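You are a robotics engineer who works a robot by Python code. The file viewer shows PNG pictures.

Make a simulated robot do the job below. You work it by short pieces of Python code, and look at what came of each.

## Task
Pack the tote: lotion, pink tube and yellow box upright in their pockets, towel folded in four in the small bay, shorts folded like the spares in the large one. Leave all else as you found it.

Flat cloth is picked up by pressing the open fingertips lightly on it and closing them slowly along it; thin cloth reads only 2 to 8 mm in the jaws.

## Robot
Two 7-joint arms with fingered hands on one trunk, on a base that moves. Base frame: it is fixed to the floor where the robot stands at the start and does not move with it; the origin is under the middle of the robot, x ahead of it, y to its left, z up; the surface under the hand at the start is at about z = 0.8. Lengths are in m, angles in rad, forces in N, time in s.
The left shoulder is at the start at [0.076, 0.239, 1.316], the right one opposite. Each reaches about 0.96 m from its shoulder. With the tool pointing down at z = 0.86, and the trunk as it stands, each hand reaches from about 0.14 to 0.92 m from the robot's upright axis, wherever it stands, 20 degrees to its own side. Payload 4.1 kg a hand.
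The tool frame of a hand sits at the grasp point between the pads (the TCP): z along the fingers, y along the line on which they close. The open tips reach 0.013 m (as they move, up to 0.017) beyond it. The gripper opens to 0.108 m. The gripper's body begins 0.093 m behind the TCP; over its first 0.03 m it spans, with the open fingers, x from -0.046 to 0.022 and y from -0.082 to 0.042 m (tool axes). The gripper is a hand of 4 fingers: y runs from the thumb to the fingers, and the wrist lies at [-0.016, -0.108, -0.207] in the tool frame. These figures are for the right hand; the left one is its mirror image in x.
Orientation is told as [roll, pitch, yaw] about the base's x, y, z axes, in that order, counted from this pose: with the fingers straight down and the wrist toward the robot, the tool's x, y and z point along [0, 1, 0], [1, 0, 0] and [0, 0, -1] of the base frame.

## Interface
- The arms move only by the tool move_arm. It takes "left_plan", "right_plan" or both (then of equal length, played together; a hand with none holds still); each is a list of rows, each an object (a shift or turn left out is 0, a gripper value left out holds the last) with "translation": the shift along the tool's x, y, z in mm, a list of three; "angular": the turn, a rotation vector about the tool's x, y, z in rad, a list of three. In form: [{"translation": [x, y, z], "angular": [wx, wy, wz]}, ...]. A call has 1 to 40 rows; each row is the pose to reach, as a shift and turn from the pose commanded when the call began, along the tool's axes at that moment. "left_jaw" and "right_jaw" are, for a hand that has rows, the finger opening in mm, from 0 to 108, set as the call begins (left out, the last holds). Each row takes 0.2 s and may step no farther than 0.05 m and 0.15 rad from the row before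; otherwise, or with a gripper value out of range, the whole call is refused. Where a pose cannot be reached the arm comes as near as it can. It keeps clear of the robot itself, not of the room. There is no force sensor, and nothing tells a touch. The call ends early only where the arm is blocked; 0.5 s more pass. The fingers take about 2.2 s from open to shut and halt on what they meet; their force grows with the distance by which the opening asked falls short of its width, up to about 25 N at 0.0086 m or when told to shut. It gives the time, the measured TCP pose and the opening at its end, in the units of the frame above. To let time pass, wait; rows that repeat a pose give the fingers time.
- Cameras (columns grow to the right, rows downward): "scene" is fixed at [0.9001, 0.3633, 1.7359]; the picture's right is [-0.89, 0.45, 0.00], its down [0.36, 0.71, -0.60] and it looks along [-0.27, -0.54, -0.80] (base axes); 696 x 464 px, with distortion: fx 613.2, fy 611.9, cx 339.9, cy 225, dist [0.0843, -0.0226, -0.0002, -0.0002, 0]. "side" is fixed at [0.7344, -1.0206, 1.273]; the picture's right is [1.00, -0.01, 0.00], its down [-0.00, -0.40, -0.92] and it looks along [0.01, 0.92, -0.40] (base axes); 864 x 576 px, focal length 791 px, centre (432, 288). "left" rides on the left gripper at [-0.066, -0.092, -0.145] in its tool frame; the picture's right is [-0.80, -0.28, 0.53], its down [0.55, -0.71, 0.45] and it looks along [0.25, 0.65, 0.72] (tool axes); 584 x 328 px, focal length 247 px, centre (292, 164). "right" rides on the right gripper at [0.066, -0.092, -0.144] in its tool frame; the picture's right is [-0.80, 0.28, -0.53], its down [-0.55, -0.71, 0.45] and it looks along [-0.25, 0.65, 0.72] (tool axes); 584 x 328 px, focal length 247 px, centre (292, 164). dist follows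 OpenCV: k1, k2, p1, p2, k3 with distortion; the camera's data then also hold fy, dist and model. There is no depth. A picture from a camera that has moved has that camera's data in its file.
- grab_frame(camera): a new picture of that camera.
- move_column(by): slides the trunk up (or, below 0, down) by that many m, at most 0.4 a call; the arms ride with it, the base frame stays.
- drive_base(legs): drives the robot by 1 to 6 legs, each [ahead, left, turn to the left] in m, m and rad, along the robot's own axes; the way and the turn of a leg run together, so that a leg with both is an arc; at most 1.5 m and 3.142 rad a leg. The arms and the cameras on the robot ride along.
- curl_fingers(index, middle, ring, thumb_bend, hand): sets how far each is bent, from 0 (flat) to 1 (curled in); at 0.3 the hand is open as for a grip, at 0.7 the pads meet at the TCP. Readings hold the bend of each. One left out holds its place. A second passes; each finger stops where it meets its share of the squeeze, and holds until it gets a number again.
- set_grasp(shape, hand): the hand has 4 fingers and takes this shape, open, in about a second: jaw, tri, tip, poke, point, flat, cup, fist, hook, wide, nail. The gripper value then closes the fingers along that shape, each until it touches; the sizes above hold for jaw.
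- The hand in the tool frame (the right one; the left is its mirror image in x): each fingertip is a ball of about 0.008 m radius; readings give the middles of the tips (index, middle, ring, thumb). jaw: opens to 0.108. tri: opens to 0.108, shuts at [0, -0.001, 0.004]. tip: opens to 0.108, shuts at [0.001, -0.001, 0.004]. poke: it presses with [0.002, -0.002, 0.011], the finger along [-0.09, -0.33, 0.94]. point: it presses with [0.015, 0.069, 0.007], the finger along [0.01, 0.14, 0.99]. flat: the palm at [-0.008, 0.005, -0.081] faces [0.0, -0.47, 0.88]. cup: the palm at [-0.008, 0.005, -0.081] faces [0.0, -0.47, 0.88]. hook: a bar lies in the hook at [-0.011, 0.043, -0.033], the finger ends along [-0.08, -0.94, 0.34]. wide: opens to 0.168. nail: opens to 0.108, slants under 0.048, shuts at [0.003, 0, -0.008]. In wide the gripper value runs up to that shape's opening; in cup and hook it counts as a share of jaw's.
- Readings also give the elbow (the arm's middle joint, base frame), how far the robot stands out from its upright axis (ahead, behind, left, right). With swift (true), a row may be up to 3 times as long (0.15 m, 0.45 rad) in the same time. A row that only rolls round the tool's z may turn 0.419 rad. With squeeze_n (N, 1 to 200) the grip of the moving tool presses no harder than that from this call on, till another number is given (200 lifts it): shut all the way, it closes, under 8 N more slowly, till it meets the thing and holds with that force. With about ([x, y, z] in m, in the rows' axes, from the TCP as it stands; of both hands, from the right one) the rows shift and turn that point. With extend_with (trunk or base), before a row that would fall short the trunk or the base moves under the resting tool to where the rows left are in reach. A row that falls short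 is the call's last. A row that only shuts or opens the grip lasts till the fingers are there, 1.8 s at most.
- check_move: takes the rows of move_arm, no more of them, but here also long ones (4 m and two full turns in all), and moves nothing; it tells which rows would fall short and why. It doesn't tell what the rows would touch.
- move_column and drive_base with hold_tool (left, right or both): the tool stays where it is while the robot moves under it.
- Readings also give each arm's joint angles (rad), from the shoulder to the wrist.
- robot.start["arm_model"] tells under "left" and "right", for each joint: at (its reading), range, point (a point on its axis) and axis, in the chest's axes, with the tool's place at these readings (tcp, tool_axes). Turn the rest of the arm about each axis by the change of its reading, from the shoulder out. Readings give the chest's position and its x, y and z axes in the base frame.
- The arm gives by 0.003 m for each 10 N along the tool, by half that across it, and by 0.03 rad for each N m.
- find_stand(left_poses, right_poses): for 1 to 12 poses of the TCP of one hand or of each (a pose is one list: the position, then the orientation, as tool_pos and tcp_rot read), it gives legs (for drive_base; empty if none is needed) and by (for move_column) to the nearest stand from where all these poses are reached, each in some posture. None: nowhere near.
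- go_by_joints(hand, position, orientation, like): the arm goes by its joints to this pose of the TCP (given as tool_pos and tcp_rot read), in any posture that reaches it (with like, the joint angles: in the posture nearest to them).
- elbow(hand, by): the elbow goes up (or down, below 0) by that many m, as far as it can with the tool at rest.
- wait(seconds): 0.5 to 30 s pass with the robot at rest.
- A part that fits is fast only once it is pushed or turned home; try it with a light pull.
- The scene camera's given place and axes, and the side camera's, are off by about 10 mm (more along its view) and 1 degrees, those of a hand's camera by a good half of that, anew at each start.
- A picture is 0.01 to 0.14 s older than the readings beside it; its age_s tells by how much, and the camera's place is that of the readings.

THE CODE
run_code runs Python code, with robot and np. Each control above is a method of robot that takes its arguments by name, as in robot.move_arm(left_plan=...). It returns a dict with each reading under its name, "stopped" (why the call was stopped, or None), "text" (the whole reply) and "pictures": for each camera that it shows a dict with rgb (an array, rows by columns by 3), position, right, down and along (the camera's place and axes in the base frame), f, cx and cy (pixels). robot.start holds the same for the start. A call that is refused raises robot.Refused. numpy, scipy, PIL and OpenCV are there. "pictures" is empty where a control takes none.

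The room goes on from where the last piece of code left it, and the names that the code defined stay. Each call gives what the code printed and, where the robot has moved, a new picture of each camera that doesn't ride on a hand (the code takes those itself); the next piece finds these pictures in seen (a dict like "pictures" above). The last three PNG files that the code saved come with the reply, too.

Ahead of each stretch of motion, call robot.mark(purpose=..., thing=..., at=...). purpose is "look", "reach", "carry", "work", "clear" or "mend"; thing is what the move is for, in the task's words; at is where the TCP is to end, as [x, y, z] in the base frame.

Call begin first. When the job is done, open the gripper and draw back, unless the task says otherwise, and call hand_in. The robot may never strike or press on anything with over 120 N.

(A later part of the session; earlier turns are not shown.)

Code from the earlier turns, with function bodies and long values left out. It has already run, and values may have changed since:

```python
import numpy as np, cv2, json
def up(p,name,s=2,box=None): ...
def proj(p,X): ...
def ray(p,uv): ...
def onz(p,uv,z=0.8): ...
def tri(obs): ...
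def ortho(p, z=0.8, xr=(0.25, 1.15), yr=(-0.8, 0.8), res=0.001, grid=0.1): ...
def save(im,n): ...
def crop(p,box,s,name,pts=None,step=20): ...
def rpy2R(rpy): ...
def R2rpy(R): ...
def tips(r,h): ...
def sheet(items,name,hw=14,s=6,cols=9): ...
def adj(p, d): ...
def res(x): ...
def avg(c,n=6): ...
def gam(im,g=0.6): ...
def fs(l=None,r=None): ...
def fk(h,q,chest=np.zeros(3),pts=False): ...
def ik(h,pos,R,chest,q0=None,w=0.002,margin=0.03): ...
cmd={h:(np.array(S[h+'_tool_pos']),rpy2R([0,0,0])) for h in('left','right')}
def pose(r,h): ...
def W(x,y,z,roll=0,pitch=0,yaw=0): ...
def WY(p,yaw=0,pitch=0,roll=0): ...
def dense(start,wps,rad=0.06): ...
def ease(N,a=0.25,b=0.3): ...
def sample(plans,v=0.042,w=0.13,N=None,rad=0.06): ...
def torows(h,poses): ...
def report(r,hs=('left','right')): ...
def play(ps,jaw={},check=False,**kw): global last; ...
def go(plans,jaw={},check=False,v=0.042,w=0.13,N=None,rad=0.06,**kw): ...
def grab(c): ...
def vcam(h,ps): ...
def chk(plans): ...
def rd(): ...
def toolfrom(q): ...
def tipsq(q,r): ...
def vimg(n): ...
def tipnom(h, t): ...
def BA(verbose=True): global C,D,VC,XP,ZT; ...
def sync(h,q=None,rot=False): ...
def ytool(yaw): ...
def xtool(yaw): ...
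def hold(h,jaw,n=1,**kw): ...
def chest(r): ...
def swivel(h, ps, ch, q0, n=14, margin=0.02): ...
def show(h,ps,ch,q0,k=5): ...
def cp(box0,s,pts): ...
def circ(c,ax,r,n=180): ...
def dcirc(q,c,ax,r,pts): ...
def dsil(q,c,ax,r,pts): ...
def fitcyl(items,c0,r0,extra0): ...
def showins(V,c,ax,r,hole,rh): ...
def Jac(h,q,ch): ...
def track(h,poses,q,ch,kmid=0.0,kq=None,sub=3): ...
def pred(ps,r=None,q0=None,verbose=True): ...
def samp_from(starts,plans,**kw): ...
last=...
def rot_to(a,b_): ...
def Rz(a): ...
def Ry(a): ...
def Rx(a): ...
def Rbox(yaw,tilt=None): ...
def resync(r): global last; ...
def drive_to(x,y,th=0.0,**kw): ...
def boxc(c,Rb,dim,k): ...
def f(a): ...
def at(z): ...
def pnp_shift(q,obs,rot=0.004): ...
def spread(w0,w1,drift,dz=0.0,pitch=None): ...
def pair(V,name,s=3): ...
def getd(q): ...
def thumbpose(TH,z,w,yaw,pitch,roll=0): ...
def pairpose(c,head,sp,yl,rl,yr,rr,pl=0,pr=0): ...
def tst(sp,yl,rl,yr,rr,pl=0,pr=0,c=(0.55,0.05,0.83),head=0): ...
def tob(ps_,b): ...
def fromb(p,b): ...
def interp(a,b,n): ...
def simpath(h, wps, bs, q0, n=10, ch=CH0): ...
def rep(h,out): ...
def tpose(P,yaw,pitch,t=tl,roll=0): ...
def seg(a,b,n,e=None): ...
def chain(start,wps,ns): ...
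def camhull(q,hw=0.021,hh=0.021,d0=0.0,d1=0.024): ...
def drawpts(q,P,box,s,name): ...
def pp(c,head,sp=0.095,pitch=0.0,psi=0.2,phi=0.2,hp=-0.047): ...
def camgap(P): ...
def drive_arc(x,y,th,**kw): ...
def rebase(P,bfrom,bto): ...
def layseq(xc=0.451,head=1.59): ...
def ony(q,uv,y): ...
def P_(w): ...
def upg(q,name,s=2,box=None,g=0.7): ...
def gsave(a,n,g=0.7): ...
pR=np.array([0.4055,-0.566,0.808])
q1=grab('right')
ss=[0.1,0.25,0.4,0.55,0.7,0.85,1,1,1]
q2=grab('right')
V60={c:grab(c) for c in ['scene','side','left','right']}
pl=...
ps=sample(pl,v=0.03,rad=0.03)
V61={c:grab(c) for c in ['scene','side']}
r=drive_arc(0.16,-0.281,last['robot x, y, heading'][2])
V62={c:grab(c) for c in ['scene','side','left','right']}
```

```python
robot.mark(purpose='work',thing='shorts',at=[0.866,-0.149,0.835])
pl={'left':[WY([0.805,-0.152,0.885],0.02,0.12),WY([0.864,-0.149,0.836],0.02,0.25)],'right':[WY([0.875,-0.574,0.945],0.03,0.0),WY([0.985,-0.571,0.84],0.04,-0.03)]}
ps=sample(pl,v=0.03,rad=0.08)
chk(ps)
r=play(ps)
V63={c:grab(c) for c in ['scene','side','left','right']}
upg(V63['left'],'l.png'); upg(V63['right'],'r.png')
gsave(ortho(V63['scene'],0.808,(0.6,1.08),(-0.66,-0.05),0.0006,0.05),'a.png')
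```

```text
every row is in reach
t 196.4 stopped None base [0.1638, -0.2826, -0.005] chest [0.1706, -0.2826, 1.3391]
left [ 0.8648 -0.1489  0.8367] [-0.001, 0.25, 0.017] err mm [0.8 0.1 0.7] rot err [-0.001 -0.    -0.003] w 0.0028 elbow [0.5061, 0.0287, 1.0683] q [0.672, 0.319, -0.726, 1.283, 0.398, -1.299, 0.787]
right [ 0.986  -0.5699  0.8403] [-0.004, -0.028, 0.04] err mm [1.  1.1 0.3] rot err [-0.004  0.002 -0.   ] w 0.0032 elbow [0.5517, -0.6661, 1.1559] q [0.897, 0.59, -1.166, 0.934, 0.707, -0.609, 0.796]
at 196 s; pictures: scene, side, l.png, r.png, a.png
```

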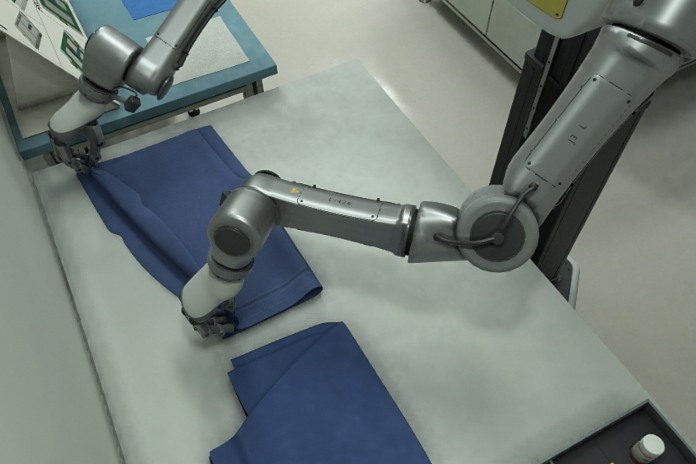

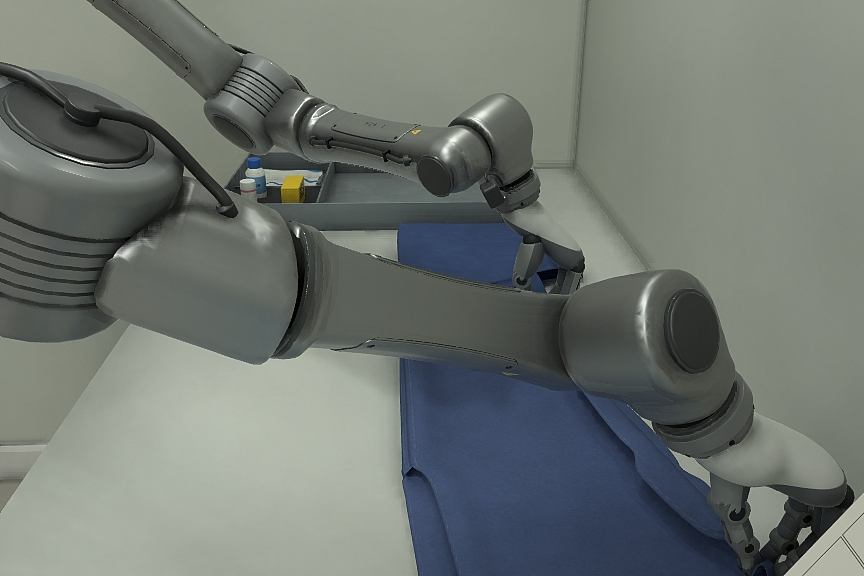

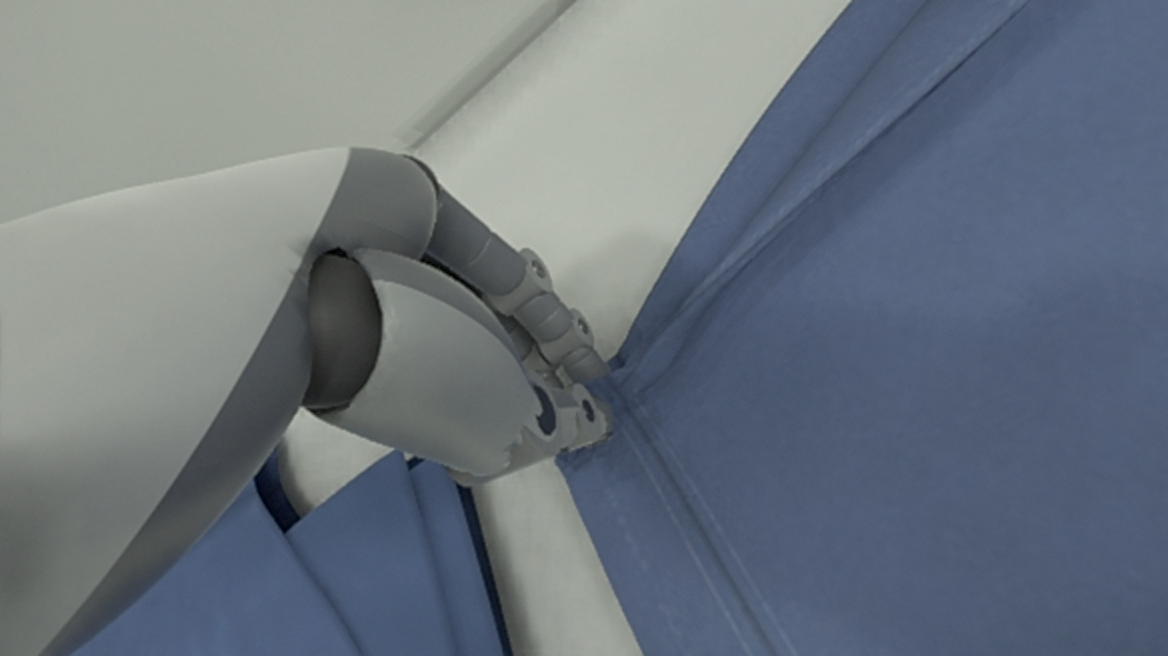

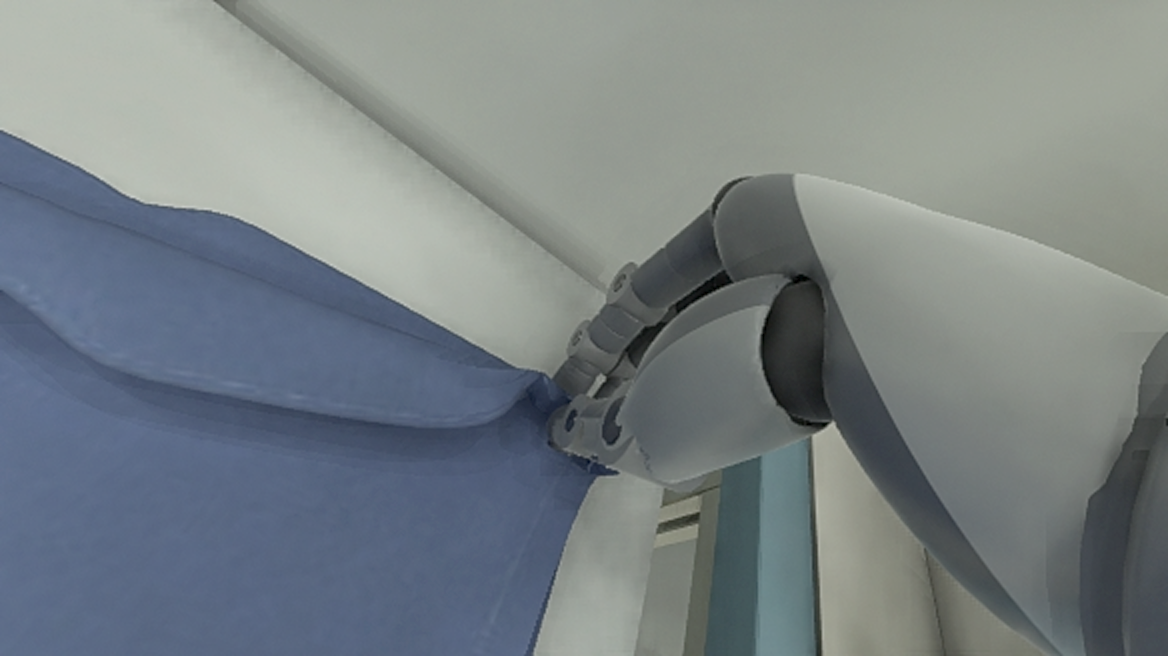

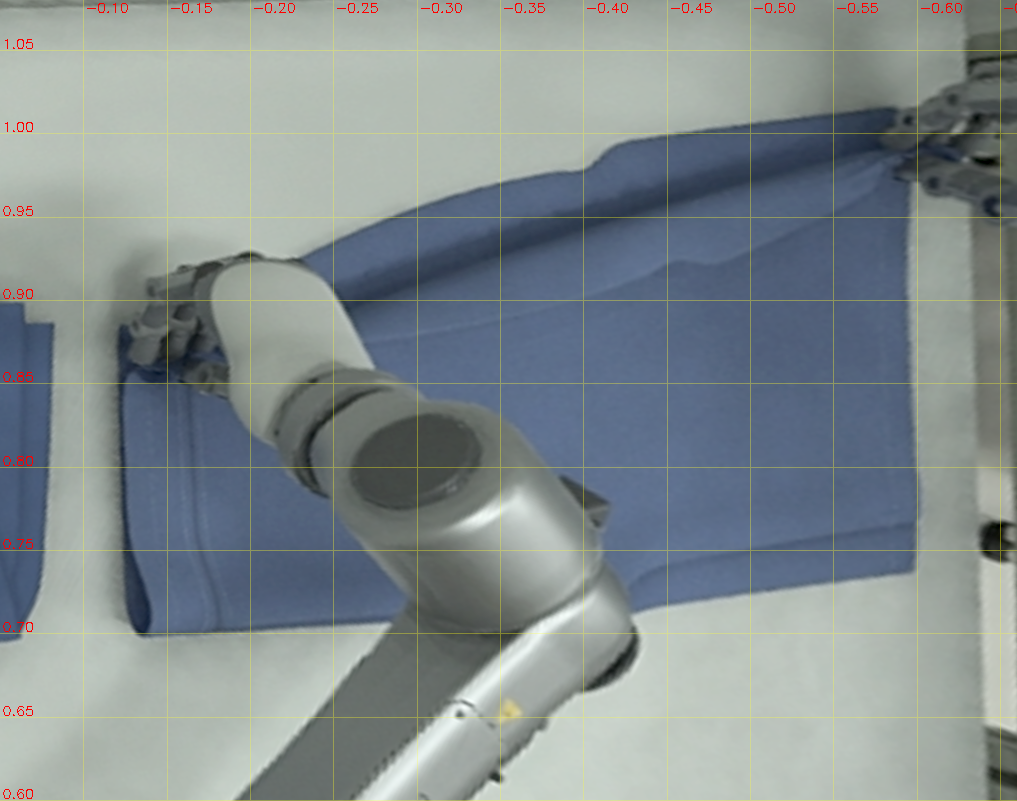

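```python
robot.mark(purpose='mend',thing='shorts',at=[0.852,-0.149,0.835])
ns=[5,5,2,2,5,5]
Lw=[WY([0.775,-0.151,0.893],0.02,0.15),WY([0.69,-0.154,0.947],0.01,0.1),WY([0.668,-0.154,0.945],0.01,0.1),WY([0.715,-0.153,0.94],0.01,0.15),WY([0.785,-0.151,0.89],0.02,0.25),WY([0.852,-0.149,0.835],0.02,0.35)]
Rw=[WY([0.845,-0.574,0.955],0.03,0.05),WY([0.70,-0.577,1.053],0.02,0.1),WY([0.678,-0.577,1.045],0.02,0.1),WY([0.742,-0.576,1.03],0.02,0.15),WY([0.85,-0.574,0.936],0.03,0.15),WY([0.957,-0.571,0.838],0.04,0.1)]
ps={'left':chain(cmd['left'],Lw,ns),'right':chain(cmd['right'],Rw,ns)}
print([round(np.linalg.norm(a[0]-b[0]),3) for a,b in zip(ps['left'],ps['right'])])
rr=chk(ps)
if rr.get('every row is in reach'):
    r=play(ps)
    V64={c:grab(c) for c in ['scene','side','left','right']}
    upg(V64['left'],'l.png'); upg(V64['right'],'r.png')
    gsave(ortho(V64['scene'],0.808,(0.6,1.08),(-0.66,-0.05),0.0006,0.05),'a.png')
```

```text
[np.float64(0.437), np.float64(0.435), np.float64(0.434), np.float64(0.433), np.float64(0.433), np.float64(0.433), np.float64(0.433), np.float64(0.433), np.float64(0.435), np.float64(0.436), np.float64(0.435), np.float64(0.435), np.float64(0.434), np.float64(0.433), np.float64(0.432), np.float64(0.431), np.float64(0.431), np.float64(0.43), np.float64(0.43), np.float64(0.431), np.float64(0.431), np.float64(0.432), np.float64(0.433), np.float64(0.435)]
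every row is in reach
at 196 s; pictures: scene, side
```

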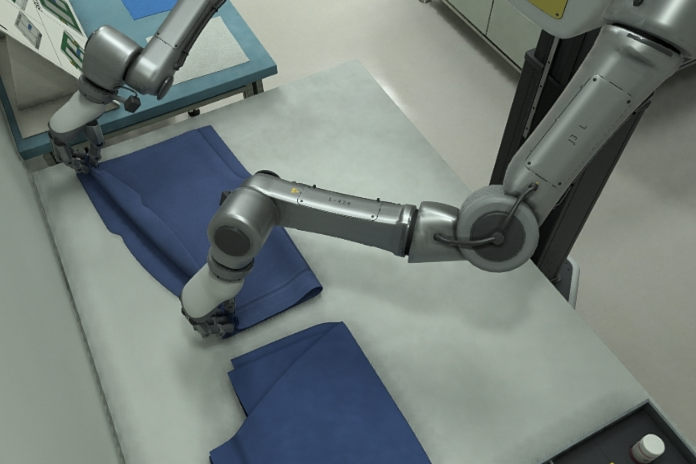

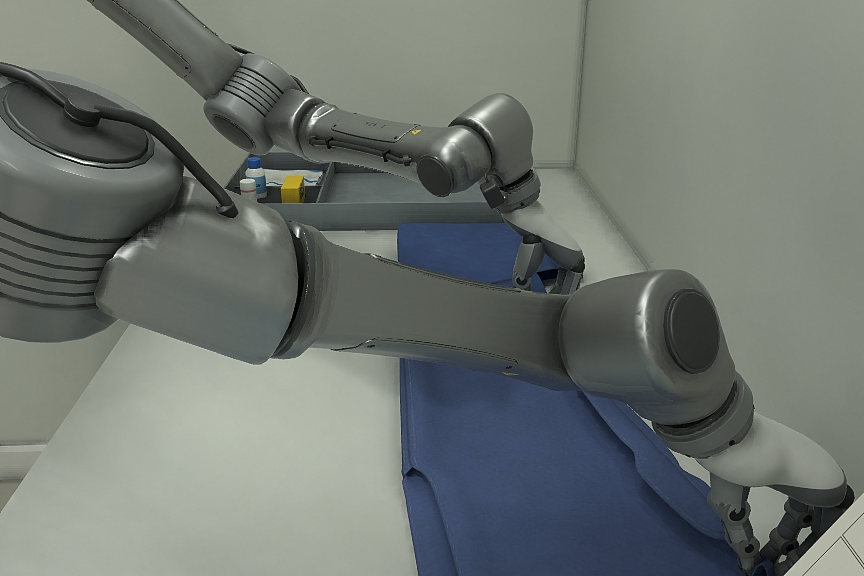

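```python
r=play(ps)
V64={c:grab(c) for c in ['scene','side','left','right']}
upg(V64['left'],'l.png'); upg(V64['right'],'r.png')
gsave(ortho(V64['scene'],0.808,(0.6,1.08),(-0.66,-0.05),0.0006,0.05),'a.png')
```

```text
t 201.9 stopped None base [0.1638, -0.2826, -0.005] chest [0.1697, -0.2819, 1.3381]
left [ 0.8503 -0.1504  0.8338] [0.0, 0.354, 0.022] err mm [-1.7 -1.4 -1.2] rot err [-0.     0.004  0.002] w 0.0028 elbow [0.5159, 0.0216, 1.0698] q [0.695, 0.311, -0.712, 1.258, 0.478, -1.379, 0.757]
right [ 0.9568 -0.5711  0.8417] [0.002, 0.094, 0.046] err mm [-0.2 -0.1  3.7] rot err [ 0.002 -0.006  0.006] w 0.0024 elbow [0.5517, -0.6736, 1.1613] q [0.911, 0.627, -1.168, 1.014, 0.84, -0.744, 0.723]
at 203 s; pictures: scene, side, l.png, r.png, a.png
```

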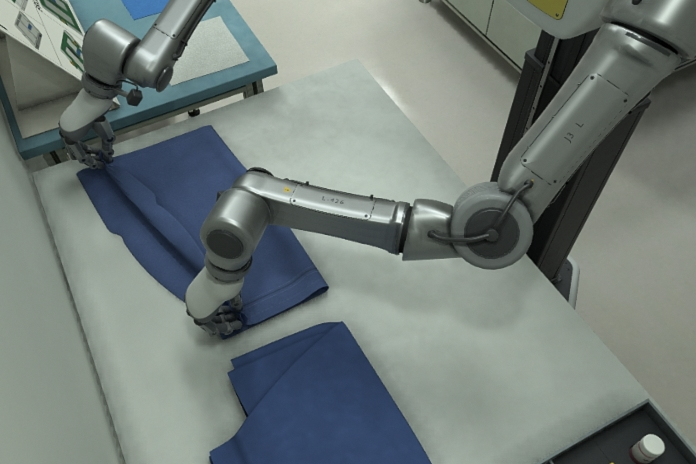

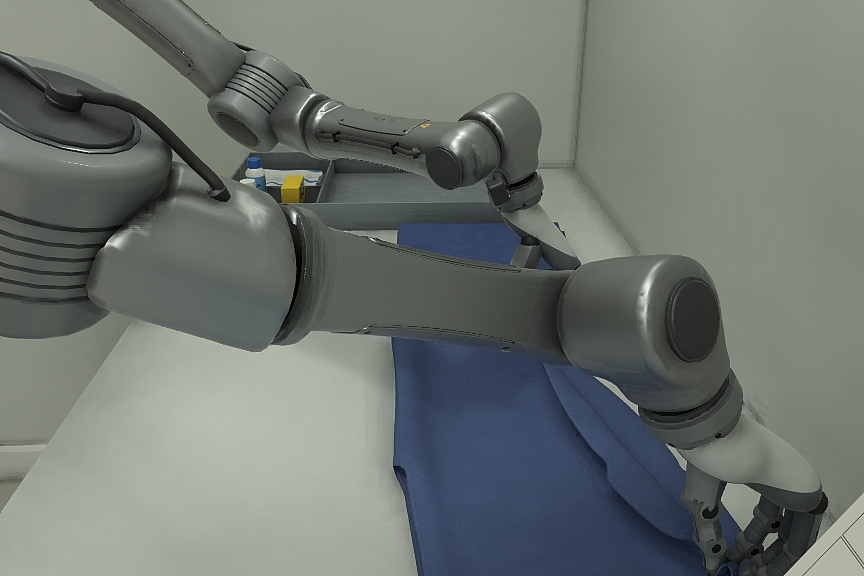

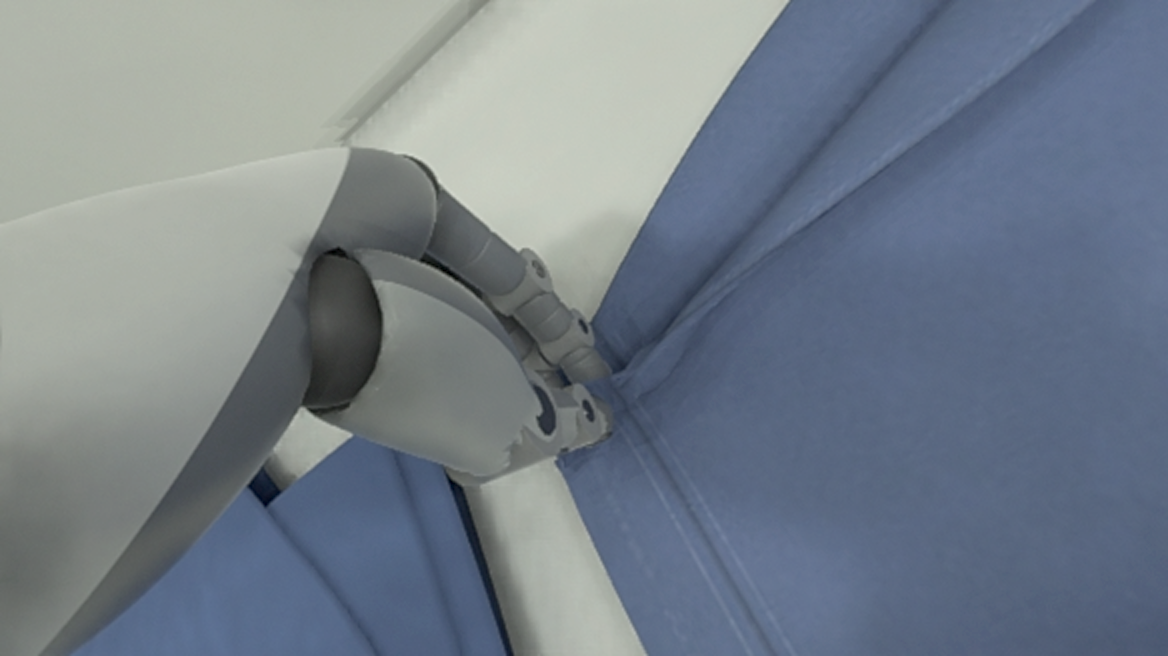

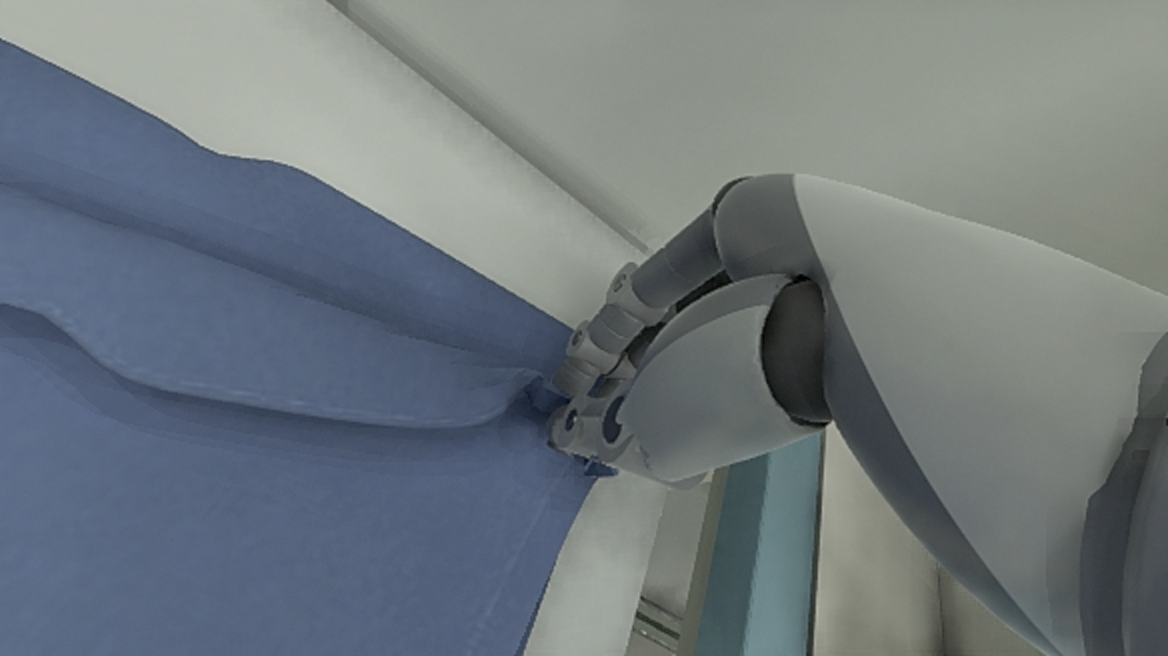

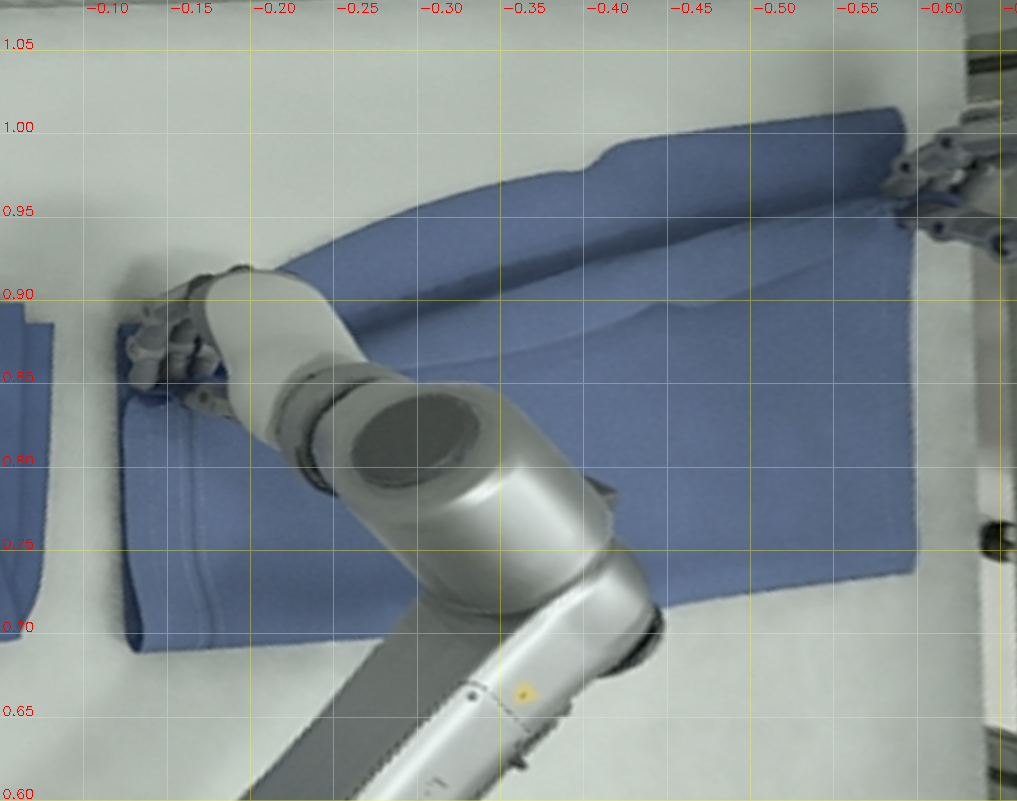

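```python
robot.mark(purpose='clear',thing='shorts',at=[0.875,-0.149,0.835])
ss=[0.15,0.4,0.7,1,1]
ps={'left':[WY([0.852+0.025*s,-0.149,0.835-0.004*s],0.02,0.35-0.3*s) for s in ss],'right':[WY([0.957+0.025*s,-0.571,0.838-0.005*s],0.04,0.1-0.15*s) for s in ss]}
r=play(ps,jaw={'left':36,'right':36})
V65={c:grab(c) for c in ['scene','side','left','right']}
upg(V65['left'],'l.png'); upg(V65['right'],'r.png')
gsave(ortho(V65['scene'],0.808,(0.6,1.08),(-0.66,-0.05),0.0006,0.05),'a.png')
```

```text
t 204.9 stopped None base [0.1638, -0.2826, -0.005] chest [0.1692, -0.2821, 1.3379]
left [ 0.877  -0.1489  0.8301] [-0.007, 0.052, 0.02] err mm [ 0.   0.1 -0.9] rot err [-0.007  0.002  0.   ] w 0.0349 elbow [0.4843, 0.0346, 1.0502] q [0.592, 0.328, -0.744, 1.333, 0.197, -1.138, 0.873]
right [ 0.982  -0.5707  0.8351] [-0.004, -0.05, 0.037] err mm [0.  0.3 2.1] rot err [-0.004 -0.    -0.003] w 0.0359 elbow [0.5439, -0.6657, 1.1457] q [0.867, 0.585, -1.136, 0.941, 0.642, -0.595, 0.824]
at 205 s; pictures: scene, side, l.png, r.png, a.png
```

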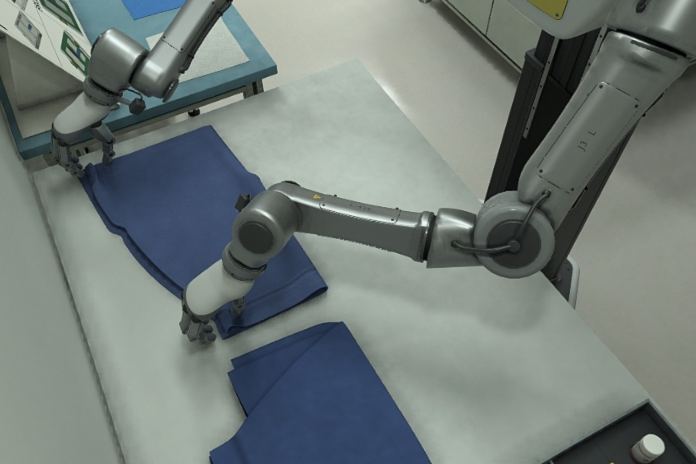

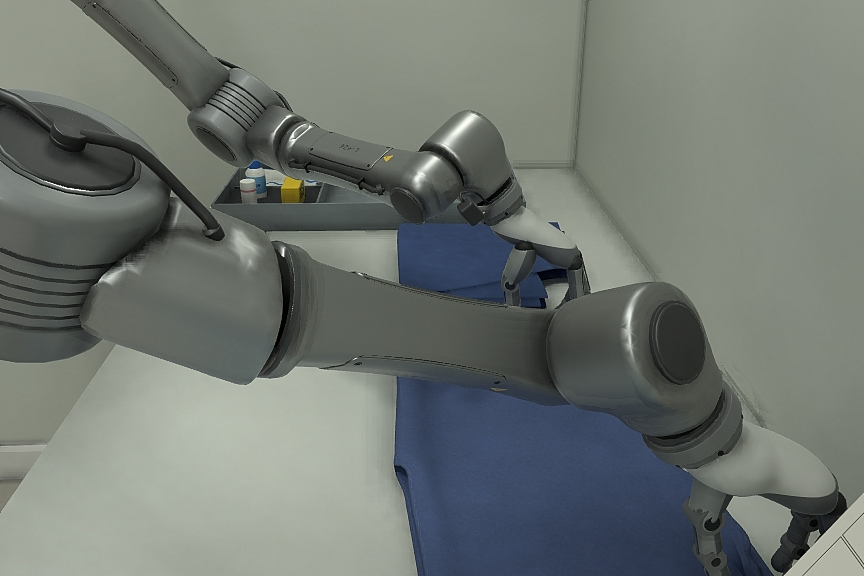

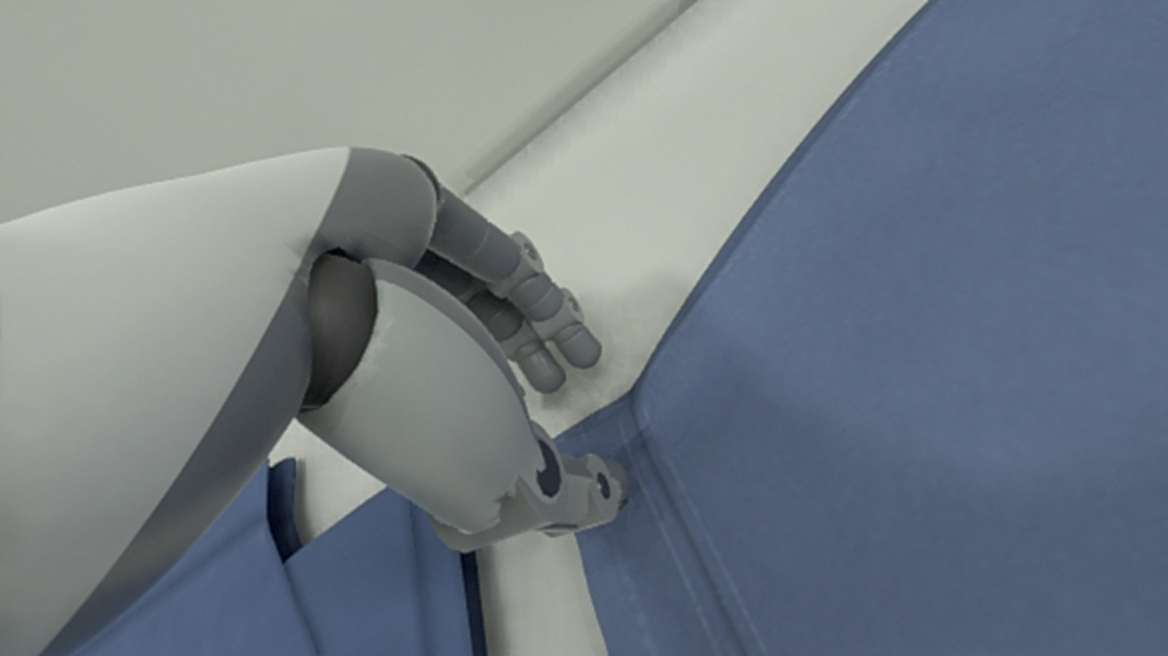

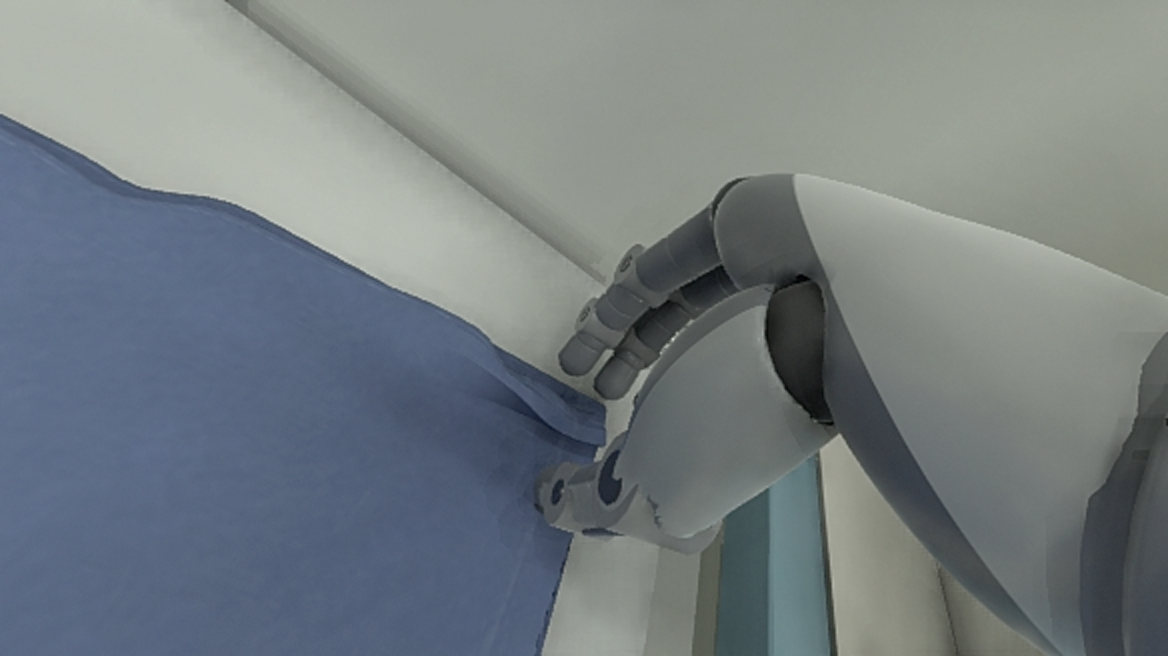

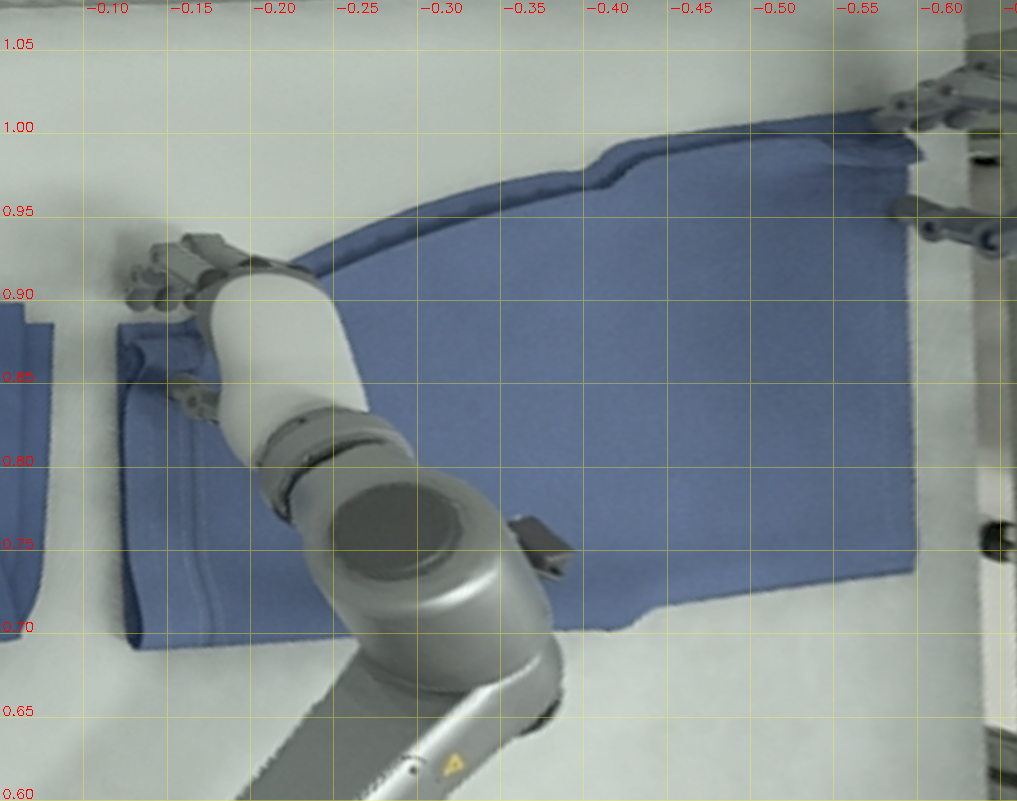

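```python
qs_={h:np.array(last[h+'_joint angles']) for h in ('left','right')}
def pp2(c,head,pitch=0.0,sp=0.2,psi=0.0,hp=-0.015): return pp(c,head,sp=sp,pitch=pitch,psi=psi,phi=0.0,hp=hp)
hd2=-np.pi/2+0.03; cen2=(0.835,-0.388)
for b5,b6,zc in [((0.25,-0.10,-0.75),(0.25,0.02,0.75),1.34),((0.25,-0.05,-0.8),(0.24,0.0,0.85),1.34),((0.25,-0.12,-0.9),(0.25,-0.02,0.9),1.34),((0.25,-0.12,-0.9),(0.25,-0.02,0.9),1.42)]:
    print(b5,b6,zc)
    mid=pp2([0.72,0.27,1.12],1.59,-0.3)
    seq=[(pp2([*cen2,0.89],hd2),b5),(pp2([*cen2,0.81],hd2),b5),(pp2([*cen2,1.10],hd2,-0.3),b5),(pp2([0.745,0.25,1.12],1.45,-0.3),b6),(pp2([0.745,0.29,1.05],1.59,-0.1),b6),(pp2([0.745,0.375,0.99],1.59,0),b6),(pp2([0.745,0.555,0.825],1.59,-0.1),b6)]
    for h in ('left','right'):
        rep(h,simpath(h,[s_[0][h] for s_ in seq],[s_[1] for s_ in seq],qs_[h],ch=np.array([0.003,0,zc])))
```

```text
(0.25, -0.1, -0.75) (0.25, 0.02, 0.75) 1.34
   left q [ 0.65  0.8  -0.8   1.51  1.14 -0.85 -0.19] elb [0.801 0.033 1.143] err 0.0000 mar 0.78(2)
   left q [ 0.63  0.7  -0.84  1.3   1.16 -0.73 -0.34] elb [0.781 0.01  1.113] err 0.0000 mar 1.02(4)
   left q [ 0.65  1.03 -0.55  1.86  1.3  -0.83 -0.07] elb [0.824 0.099 1.207] err 0.0000 mar 0.66(4)
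   left q [ 0.47 -0.4  -0.92  1.63 -1.11 -2.01  1.1 ] elb [0.375 0.212 1.037] err 0.0756 mar 0.00(2)
   left q [ 0.34 -0.4  -0.75  1.59 -1.05 -2.01  1.22] elb [0.347 0.198 1.02 ] err 0.0617 mar 0.00(2)
   left q [ 0.37 -0.38 -0.59  1.6  -0.83 -1.98  1.24] elb [0.351 0.212 1.021] err 0.0514 mar 0.00(2)
   left q [ 0.42 -0.11 -0.44  1.17 -0.66 -1.46  1.45] elb [0.315 0.313 1.004] err 0.0000 mar 0.05(2)
   right q [ 0.73 -0.17 -1.12  1.24 -0.02 -1.95  1.98] elb [ 0.401 -0.399  1.063] err 0.0000 mar 0.06(6)
   right q [ 0.69 -0.2  -1.19  1.02 -0.01 -1.74  2.05] elb [ 0.396 -0.381  1.055] err 0.0000 mar 0.08(6)
   right q [ 0.81 -0.39 -0.85  1.33 -0.66 -2.01  1.47] elb [ 0.446 -0.334  1.1  ] err 0.0578 mar 0.00(6)
   right q [ 0.32  0.6  -0.    2.27  0.96 -1.43 -0.01] elb [ 0.718 -0.155  1.055] err 0.0255 mar 0.00(6)
   right q [ 0.46  0.57 -0.22  2.03  0.95 -1.46 -0.13] elb [ 0.737 -0.105  1.067] err 0.0000 mar 0.26(4)
   right q [ 0.6   0.44 -0.39  1.72  0.81 -1.39 -0.15] elb [ 0.734 -0.026  1.073] err 0.0000 mar 0.51(4)
   right q [ 1.06  0.01 -0.52  0.33  1.15 -0.64 -0.79] elb [0.668 0.187 1.17 ] err 0.0009 mar 0.30(4)
(0.25, -0.05, -0.8) (0.24, 0.0, 0.85) 1.34
   left q [ 0.69  0.76 -0.79  1.43  1.12 -0.85 -0.17] elb [0.805 0.036 1.142] err 0.0000 mar 0.78(2)
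   left q [ 0.66  0.65 -0.83  1.21  1.15 -0.72 -0.32] elb [0.784 0.012 1.114] err 0.0000 mar 1.05(2)
   left q [ 0.68  0.99 -0.56  1.8   1.24 -0.84 -0.03] elb [0.833 0.101 1.201] err 0.0000 mar 0.71(4)
   left q [ 0.59 -0.4  -0.97  1.57 -0.91 -2.01  1.19] elb [0.368 0.22  1.055] err 0.0653 mar 0.00(2)
   left q [ 0.43 -0.4  -0.79  1.5  -0.92 -2.01  1.27] elb [0.338 0.202 1.032] err 0.0651 mar 0.00(2)
   left q [ 0.46 -0.38 -0.64  1.49 -0.71 -1.96  1.29] elb [0.342 0.218 1.034] err 0.0529 mar 0.00(2)
   left q [ 0.56 -0.14 -0.54  0.99 -0.56 -1.41  1.52] elb [0.315 0.314 1.03 ] err 0.0000 mar 0.05(2)
   right q [ 0.77 -0.14 -1.11  1.2   0.02 -1.87  1.93] elb [ 0.391 -0.372  1.073] err 0.0000 mar 0.13(6)
   right q [ 0.74 -0.18 -1.19  0.97  0.02 -1.66  2.  ] elb [ 0.389 -0.351  1.064] err 0.0000 mar 0.15(6)
   right q [ 0.92 -0.26 -0.94  1.38 -0.39 -2.01  1.58] elb [ 0.441 -0.348  1.118] err 0.0568 mar 0.00(6)
   right q [ 0.23  0.9  -0.07  2.28  1.01 -1.16  0.14] elb [ 0.756 -0.217  1.116] err 0.0393 mar 0.00(6)
   right q [ 0.43  0.84 -0.31  2.04  1.04 -1.24  0.01] elb [ 0.78  -0.148  1.121] err 0.0000 mar 0.26(4)
   right q [ 0.6   0.66 -0.5   1.75  0.92 -1.23 -0.02] elb [ 0.774 -0.054  1.11 ] err 0.0000 mar 0.50(4)
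   right q [ 0.99  0.16 -0.63  0.48  1.18 -0.64 -0.65] elb [0.68  0.168 1.152] err 0.0000 mar 0.45(4)
(0.25, -0.12, -0.9) (0.25, -0.02, 0.9) 1.34
   left q [ 0.44  1.02 -0.7   1.67  1.15 -0.77 -0.12] elb [0.82  0.038 1.163] err 0.0000 mar 0.80(2)
   left q [ 0.43  0.91 -0.75  1.48  1.15 -0.66 -0.24] elb [0.801 0.017 1.127] err 0.0000 mar 0.86(4)
   left q [ 0.38  1.3  -0.41  1.99  1.37 -0.67 -0.03] elb [0.834 0.107 1.253] err 0.0000 mar 0.53(4)
   left q [ 0.6  -0.4  -0.99  1.6  -0.88 -2.01  1.18] elb [0.369 0.208 1.057] err 0.0705 mar 0.00(2)
   left q [ 0.44 -0.4  -0.81  1.51 -0.88 -2.01  1.26] elb [0.34  0.188 1.034] err 0.0562 mar 0.00(2)
   left q [ 0.48 -0.37 -0.65  1.48 -0.68 -1.94  1.28] elb [0.342 0.209 1.036] err 0.0445 mar 0.00(2)
   left q [ 0.6  -0.14 -0.56  0.93 -0.53 -1.37  1.51] elb [0.319 0.303 1.038] err 0.0000 mar 0.06(2)
   right q [ 0.77 -0.35 -1.2   1.06 -0.01 -1.87  1.96] elb [ 0.393 -0.381  1.083] err 0.0000 mar 0.05(2)
   right q [ 0.74 -0.4  -1.29  0.79  0.01 -1.64  2.04] elb [ 0.393 -0.358  1.079] err 0.0012 mar 0.00(2)
   right q [ 0.94 -0.4  -1.02  1.22 -0.4  -2.01  1.64] elb [ 0.43  -0.385  1.128] err 0.0519 mar 0.00(2)
   right q [ 0.21  0.79  0.02  2.3   0.96 -1.28  0.12] elb [ 0.755 -0.197  1.085] err 0.0462 mar 0.00(6)
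   right q [ 0.38  0.76 -0.22  2.06  0.98 -1.33 -0.  ] elb [ 0.777 -0.136  1.095] err 0.0000 mar 0.23(4)
   right q [ 0.56  0.61 -0.41  1.76  0.86 -1.3  -0.03] elb [ 0.77  -0.047  1.092] err 0.0000 mar 0.48(4)
   right q [ 0.96  0.17 -0.55  0.51  1.08 -0.65 -0.61] elb [0.685 0.162 1.145] err 0.0000 mar 0.48(4)
(0.25, -0.12, -0.9) (0.25, -0.02, 0.9) 1.42
   left q [ 0.47  0.95 -0.85  1.49  1.17 -0.6  -0.2 ] elb [0.812 0.015 1.222] err 0.0000 mar 0.79(2)
   left q [ 0.48  0.81 -0.9   1.23  1.3  -0.5  -0.42] elb [ 0.792 -0.02   1.188] err 0.0000 mar 1.05(4)
   left q [ 0.38  1.27 -0.6   1.91  1.3  -0.49 -0.07] elb [0.831 0.102 1.316] err 0.0000 mar 0.60(4)
   left q [ 0.47 -0.38 -1.08  1.53 -0.83 -2.01  1.35] elb [0.339 0.19  1.113] err 0.0204 mar 0.00(6)
   left q [ 0.37 -0.4  -0.9   1.43 -0.77 -1.99  1.45] elb [0.326 0.172 1.105] err 0.0102 mar 0.00(2)
   left q [ 0.42 -0.3  -0.73  1.37 -0.61 -1.81  1.43] elb [0.315 0.214 1.097] err 0.0000 mar 0.01(2)
   left q [ 0.67 -0.16 -0.69  0.57 -0.47 -1.15  1.74] elb [0.339 0.306 1.134] err 0.0000 mar 0.12(2)
   right q [ 0.71 -0.4  -1.24  0.78 -0.06 -1.63  2.01] elb [ 0.389 -0.356  1.155] err 0.0141 mar 0.00(2)
   right q [ 0.78 -0.4  -1.57  0.27  0.27 -1.28  2.16] elb [ 0.395 -0.358  1.162] err 0.1534 mar 0.00(2)
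   right q [ 0.78 -0.4  -1.08  1.11 -0.47 -2.01  1.71] elb [ 0.402 -0.368  1.17 ] err 0.1264 mar 0.00(2)
   right q [ 0.25  1.29 -0.62  2.2   0.65 -0.55  0.59] elb [ 0.814 -0.269  1.31 ] err 0.0139 mar 0.00(6)
   right q [ 0.57  1.15 -0.92  1.98  0.93 -0.66  0.31] elb [ 0.842 -0.177  1.298] err 0.0000 mar 0.33(4)
   right q [ 0.74  0.88 -1.03  1.66  0.96 -0.75  0.24] elb [ 0.831 -0.07   1.257] err 0.0000 mar 0.56(4)
   right q [ 1.07 -0.4   0.32  0.03  1.91 -1.16 -2.41] elb [0.509 0.242 1.25 ] err 0.6036 mar 0.00(2)
at 205 s; pictures: none, as the robot has not moved
```

```python
def pp3(c,head,pitch=0.0,sp=0.2,yl=0.0,yr=0.0,hp=-0.015):
    c=np.array(c,float); l=np.array([-np.sin(head),np.cos(head),0]); G=Rz(head)@Ry(pitch)
    return {'left':(c+l*sp/2,G@rpy2R([0,hp,yl])),'right':(c-l*sp/2,G@rpy2R([0,hp,yr]))}
for b5,b6,zc in [((0.25,-0.06,-0.7),(0.2,0.05,0.45),1.34),((0.25,-0.02,-0.7),(0.2,0.08,0.35),1.34),((0.25,-0.06,-0.6),(0.22,0.02,0.6),1.34)]:
    print(b5,b6,zc)
    k=dict(yl=0.0,yr=0.2)
    seq=[(pp3([*cen2,0.89],hd2,**k),b5),(pp3([*cen2,0.81],hd2,**k),b5),(pp3([0.83,-0.385,0.98],hd2+0.1,-0.2,**k),b5),(pp3([0.76,-0.36,1.11],-1.1,-0.3,**k),b5),(pp3([0.60,0.42,1.12],0.0,-0.3,**k),b6),(pp3([0.58,0.42,1.05],0.02,-0.2,**k),b6),(pp3([0.67,0.42,0.99],0.02,-0.1,**k),b6),(pp3([0.84,0.42,0.825],0.02,0,**k),b6)]
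    for h in ('left','right'):
        rep(h,simpath(h,[s_[0][h] for s_ in seq],[s_[1] for s_ in seq],qs_[h],ch=np.array([0.003,0,zc])))
```

```text
(0.25, -0.06, -0.7) (0.2, 0.05, 0.45) 1.34
   left q [ 0.77  0.65 -0.84  1.35  1.14 -0.86 -0.23] elb [0.791 0.029 1.141] err 0.0000 mar 0.77(2)
   left q [ 0.75  0.54 -0.87  1.12  1.19 -0.74 -0.4 ] elb [0.769 0.002 1.115] err 0.0000 mar 0.94(2)
   left q [ 0.66  0.78 -0.7   1.67  1.01 -0.81  0.  ] elb [0.793 0.094 1.141] err 0.0000 mar 0.85(4)
   left q [ 0.49  0.82 -0.53  2.25  0.5  -1.22  0.66] elb [0.77  0.145 1.12 ] err 0.0000 mar 0.27(4)
   left q [ 0.3   1.01 -0.37  2.4   0.65 -1.11  0.61] elb [0.134 0.631 1.148] err 0.0000 mar 0.11(4)
   left q [ 0.21  0.98 -0.44  2.36  0.58 -1.11  0.59] elb [0.112 0.615 1.128] err 0.0000 mar 0.11(4)
   left q [ 0.43  0.8  -0.61  2.04  0.58 -1.13  0.52] elb [0.211 0.598 1.103] err 0.0000 mar 0.18(4)
   left q [ 0.77  0.37 -0.82  1.01  0.67 -0.75  0.25] elb [0.394 0.496 1.099] err 0.0000 mar 0.55(4)
   right q [ 0.71  0.01 -1.12  1.41  0.01 -1.86  1.83] elb [ 0.384 -0.415  1.056] err 0.0000 mar 0.15(6)
   right q [ 0.67 -0.01 -1.19  1.21 -0.01 -1.66  1.9 ] elb [ 0.376 -0.398  1.044] err 0.0000 mar 0.16(6)
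   right q [ 0.8   0.05 -1.17  1.59 -0.09 -2.01  1.71] elb [ 0.399 -0.437  1.079] err 0.0081 mar 0.00(6)
   right q [ 0.77  0.15 -1.04  2.09 -0.25 -2.01  1.21] elb [ 0.372 -0.468  1.075] err 0.0312 mar 0.00(6)
   right q [ 0.46 -0.31 -0.94  1.93 -0.86 -2.01  0.8 ] elb [0.442 0.075 1.024] err 0.0351 mar 0.00(6)
   right q [ 0.3  -0.28 -0.99  1.9  -0.8  -1.94  0.89] elb [0.41 0.04 1.  ] err 0.0017 mar 0.00(6)
   right q [ 0.34 -0.2  -0.76  1.78 -0.59 -1.75  0.89] elb [0.446 0.021 0.997] err 0.0000 mar 0.09(6)
   right q [ 0.54 -0.05 -0.55  1.13 -0.29 -1.19  1.  ] elb [0.536 0.011 1.023] err 0.0000 mar 0.22(2)
(0.25, -0.02, -0.7) (0.2, 0.08, 0.35) 1.34
   left q [ 0.84  0.56 -0.85  1.21  1.14 -0.86 -0.26] elb [0.786 0.025 1.145] err 0.0000 mar 0.76(2)
   left q [ 0.83  0.44 -0.88  0.95  1.22 -0.73 -0.46] elb [ 0.76  -0.006  1.123] err 0.0000 mar 0.84(2)
   left q [ 0.72  0.7  -0.73  1.57  0.99 -0.82  0.  ] elb [0.793 0.094 1.141] err 0.0000 mar 0.88(2)
   left q [ 0.57  0.73 -0.58  2.16  0.47 -1.24  0.66] elb [0.774 0.143 1.114] err 0.0000 mar 0.35(4)
   left q [ 0.15  1.03 -0.28  2.51  0.57 -1.17  0.69] elb [0.147 0.658 1.143] err 0.0000 mar 0.00(4)
   left q [ 0.06  0.99 -0.35  2.46  0.49 -1.15  0.66] elb [0.123 0.641 1.122] err 0.0000 mar 0.01(4)
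   left q [ 0.31  0.83 -0.54  2.15  0.5  -1.18  0.59] elb [0.22  0.625 1.095] err 0.0000 mar 0.08(4)
   left q [ 0.65  0.45 -0.75  1.2   0.54 -0.82  0.37] elb [0.389 0.532 1.078] err 0.0000 mar 0.44(4)
   right q [ 0.73  0.08 -1.09  1.42  0.04 -1.82  1.79] elb [ 0.377 -0.398  1.061] err 0.0000 mar 0.19(6)
   right q [ 0.69  0.04 -1.17  1.21  0.01 -1.62  1.87] elb [ 0.371 -0.38   1.049] err 0.0000 mar 0.21(6)
   right q [ 0.81  0.13 -1.14  1.6  -0.06 -1.99  1.69] elb [ 0.389 -0.423  1.085] err 0.0000 mar 0.02(6)
   right q [ 0.85  0.33 -1.08  2.13 -0.05 -2.01  1.37] elb [ 0.357 -0.491  1.114] err 0.0197 mar 0.00(6)
   right q [ 0.54 -0.24 -1.06  1.99 -0.71 -2.01  0.89] elb [0.477 0.072 1.03 ] err 0.0581 mar 0.00(6)
   right q [ 0.31 -0.26 -1.07  1.95 -0.75 -1.95  0.89] elb [0.412 0.042 0.997] err 0.0148 mar 0.00(6)
   right q [ 0.35 -0.18 -0.84  1.81 -0.53 -1.75  0.89] elb [0.446 0.022 0.996] err 0.0000 mar 0.08(6)
   right q [ 0.55 -0.06 -0.64  1.13 -0.24 -1.17  1.  ] elb [0.531 0.014 1.026] err 0.0000 mar 0.24(2)
(0.25, -0.06, -0.6) (0.22, 0.02, 0.6) 1.34
   left q [ 0.86  0.52 -0.89  1.22  1.17 -0.87 -0.31] elb [0.775 0.019 1.145] err 0.0000 mar 0.76(2)
   left q [ 0.85  0.4  -0.91  0.96  1.24 -0.75 -0.51] elb [ 0.751 -0.013  1.123] err 0.0000 mar 0.80(2)
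   left q [ 0.76  0.66 -0.76  1.57  1.03 -0.83 -0.05] elb [0.78  0.089 1.141] err 0.0000 mar 0.84(2)
   left q [ 0.59  0.71 -0.61  2.17  0.51 -1.22  0.62] elb [0.757 0.142 1.115] err 0.0000 mar 0.34(4)
   left q [ 0.46  0.93 -0.47  2.3   0.75 -1.09  0.49] elb [0.125 0.592 1.146] err 0.0000 mar 0.21(4)
   left q [ 0.37  0.92 -0.53  2.27  0.68 -1.08  0.47] elb [0.105 0.577 1.126] err 0.0000 mar 0.22(4)
   left q [ 0.56  0.72 -0.69  1.93  0.65 -1.1   0.41] elb [0.205 0.562 1.107] err 0.0000 mar 0.28(4)
   left q [ 0.9   0.22 -0.89  0.79  0.82 -0.68  0.06] elb [0.407 0.451 1.123] err 0.0000 mar 0.62(2)
   right q [ 0.67  0.11 -1.07  1.51  0.   -1.91  1.85] elb [ 0.392 -0.43   1.047] err 0.0000 mar 0.09(6)
   right q [ 0.63  0.09 -1.15  1.31 -0.02 -1.72  1.93] elb [ 0.382 -0.415  1.035] err 0.0000 mar 0.11(6)
   right q [ 0.75  0.14 -1.12  1.68 -0.11 -2.01  1.72] elb [ 0.41  -0.447  1.069] err 0.0210 mar 0.00(6)
   right q [ 0.63  0.13 -0.9   2.12 -0.43 -2.01  1.04] elb [ 0.381 -0.435  1.042] err 0.0339 mar 0.00(6)
   right q [ 0.41 -0.35 -0.86  1.92 -0.99 -2.01  0.77] elb [0.439 0.079 1.022] err 0.0293 mar 0.00(6)
   right q [ 0.26 -0.32 -0.9   1.89 -0.92 -1.93  0.88] elb [0.412 0.041 0.999] err 0.0004 mar 0.00(6)
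   right q [ 0.29 -0.23 -0.67  1.81 -0.7  -1.76  0.88] elb [0.45  0.023 0.992] err 0.0000 mar 0.09(6)
   right q [ 0.45 -0.04 -0.42  1.24 -0.38 -1.25  1.  ] elb [0.545 0.005 1.006] err 0.0000 mar 0.20(2)
at 205 s; pictures: none, as the robot has not moved
```

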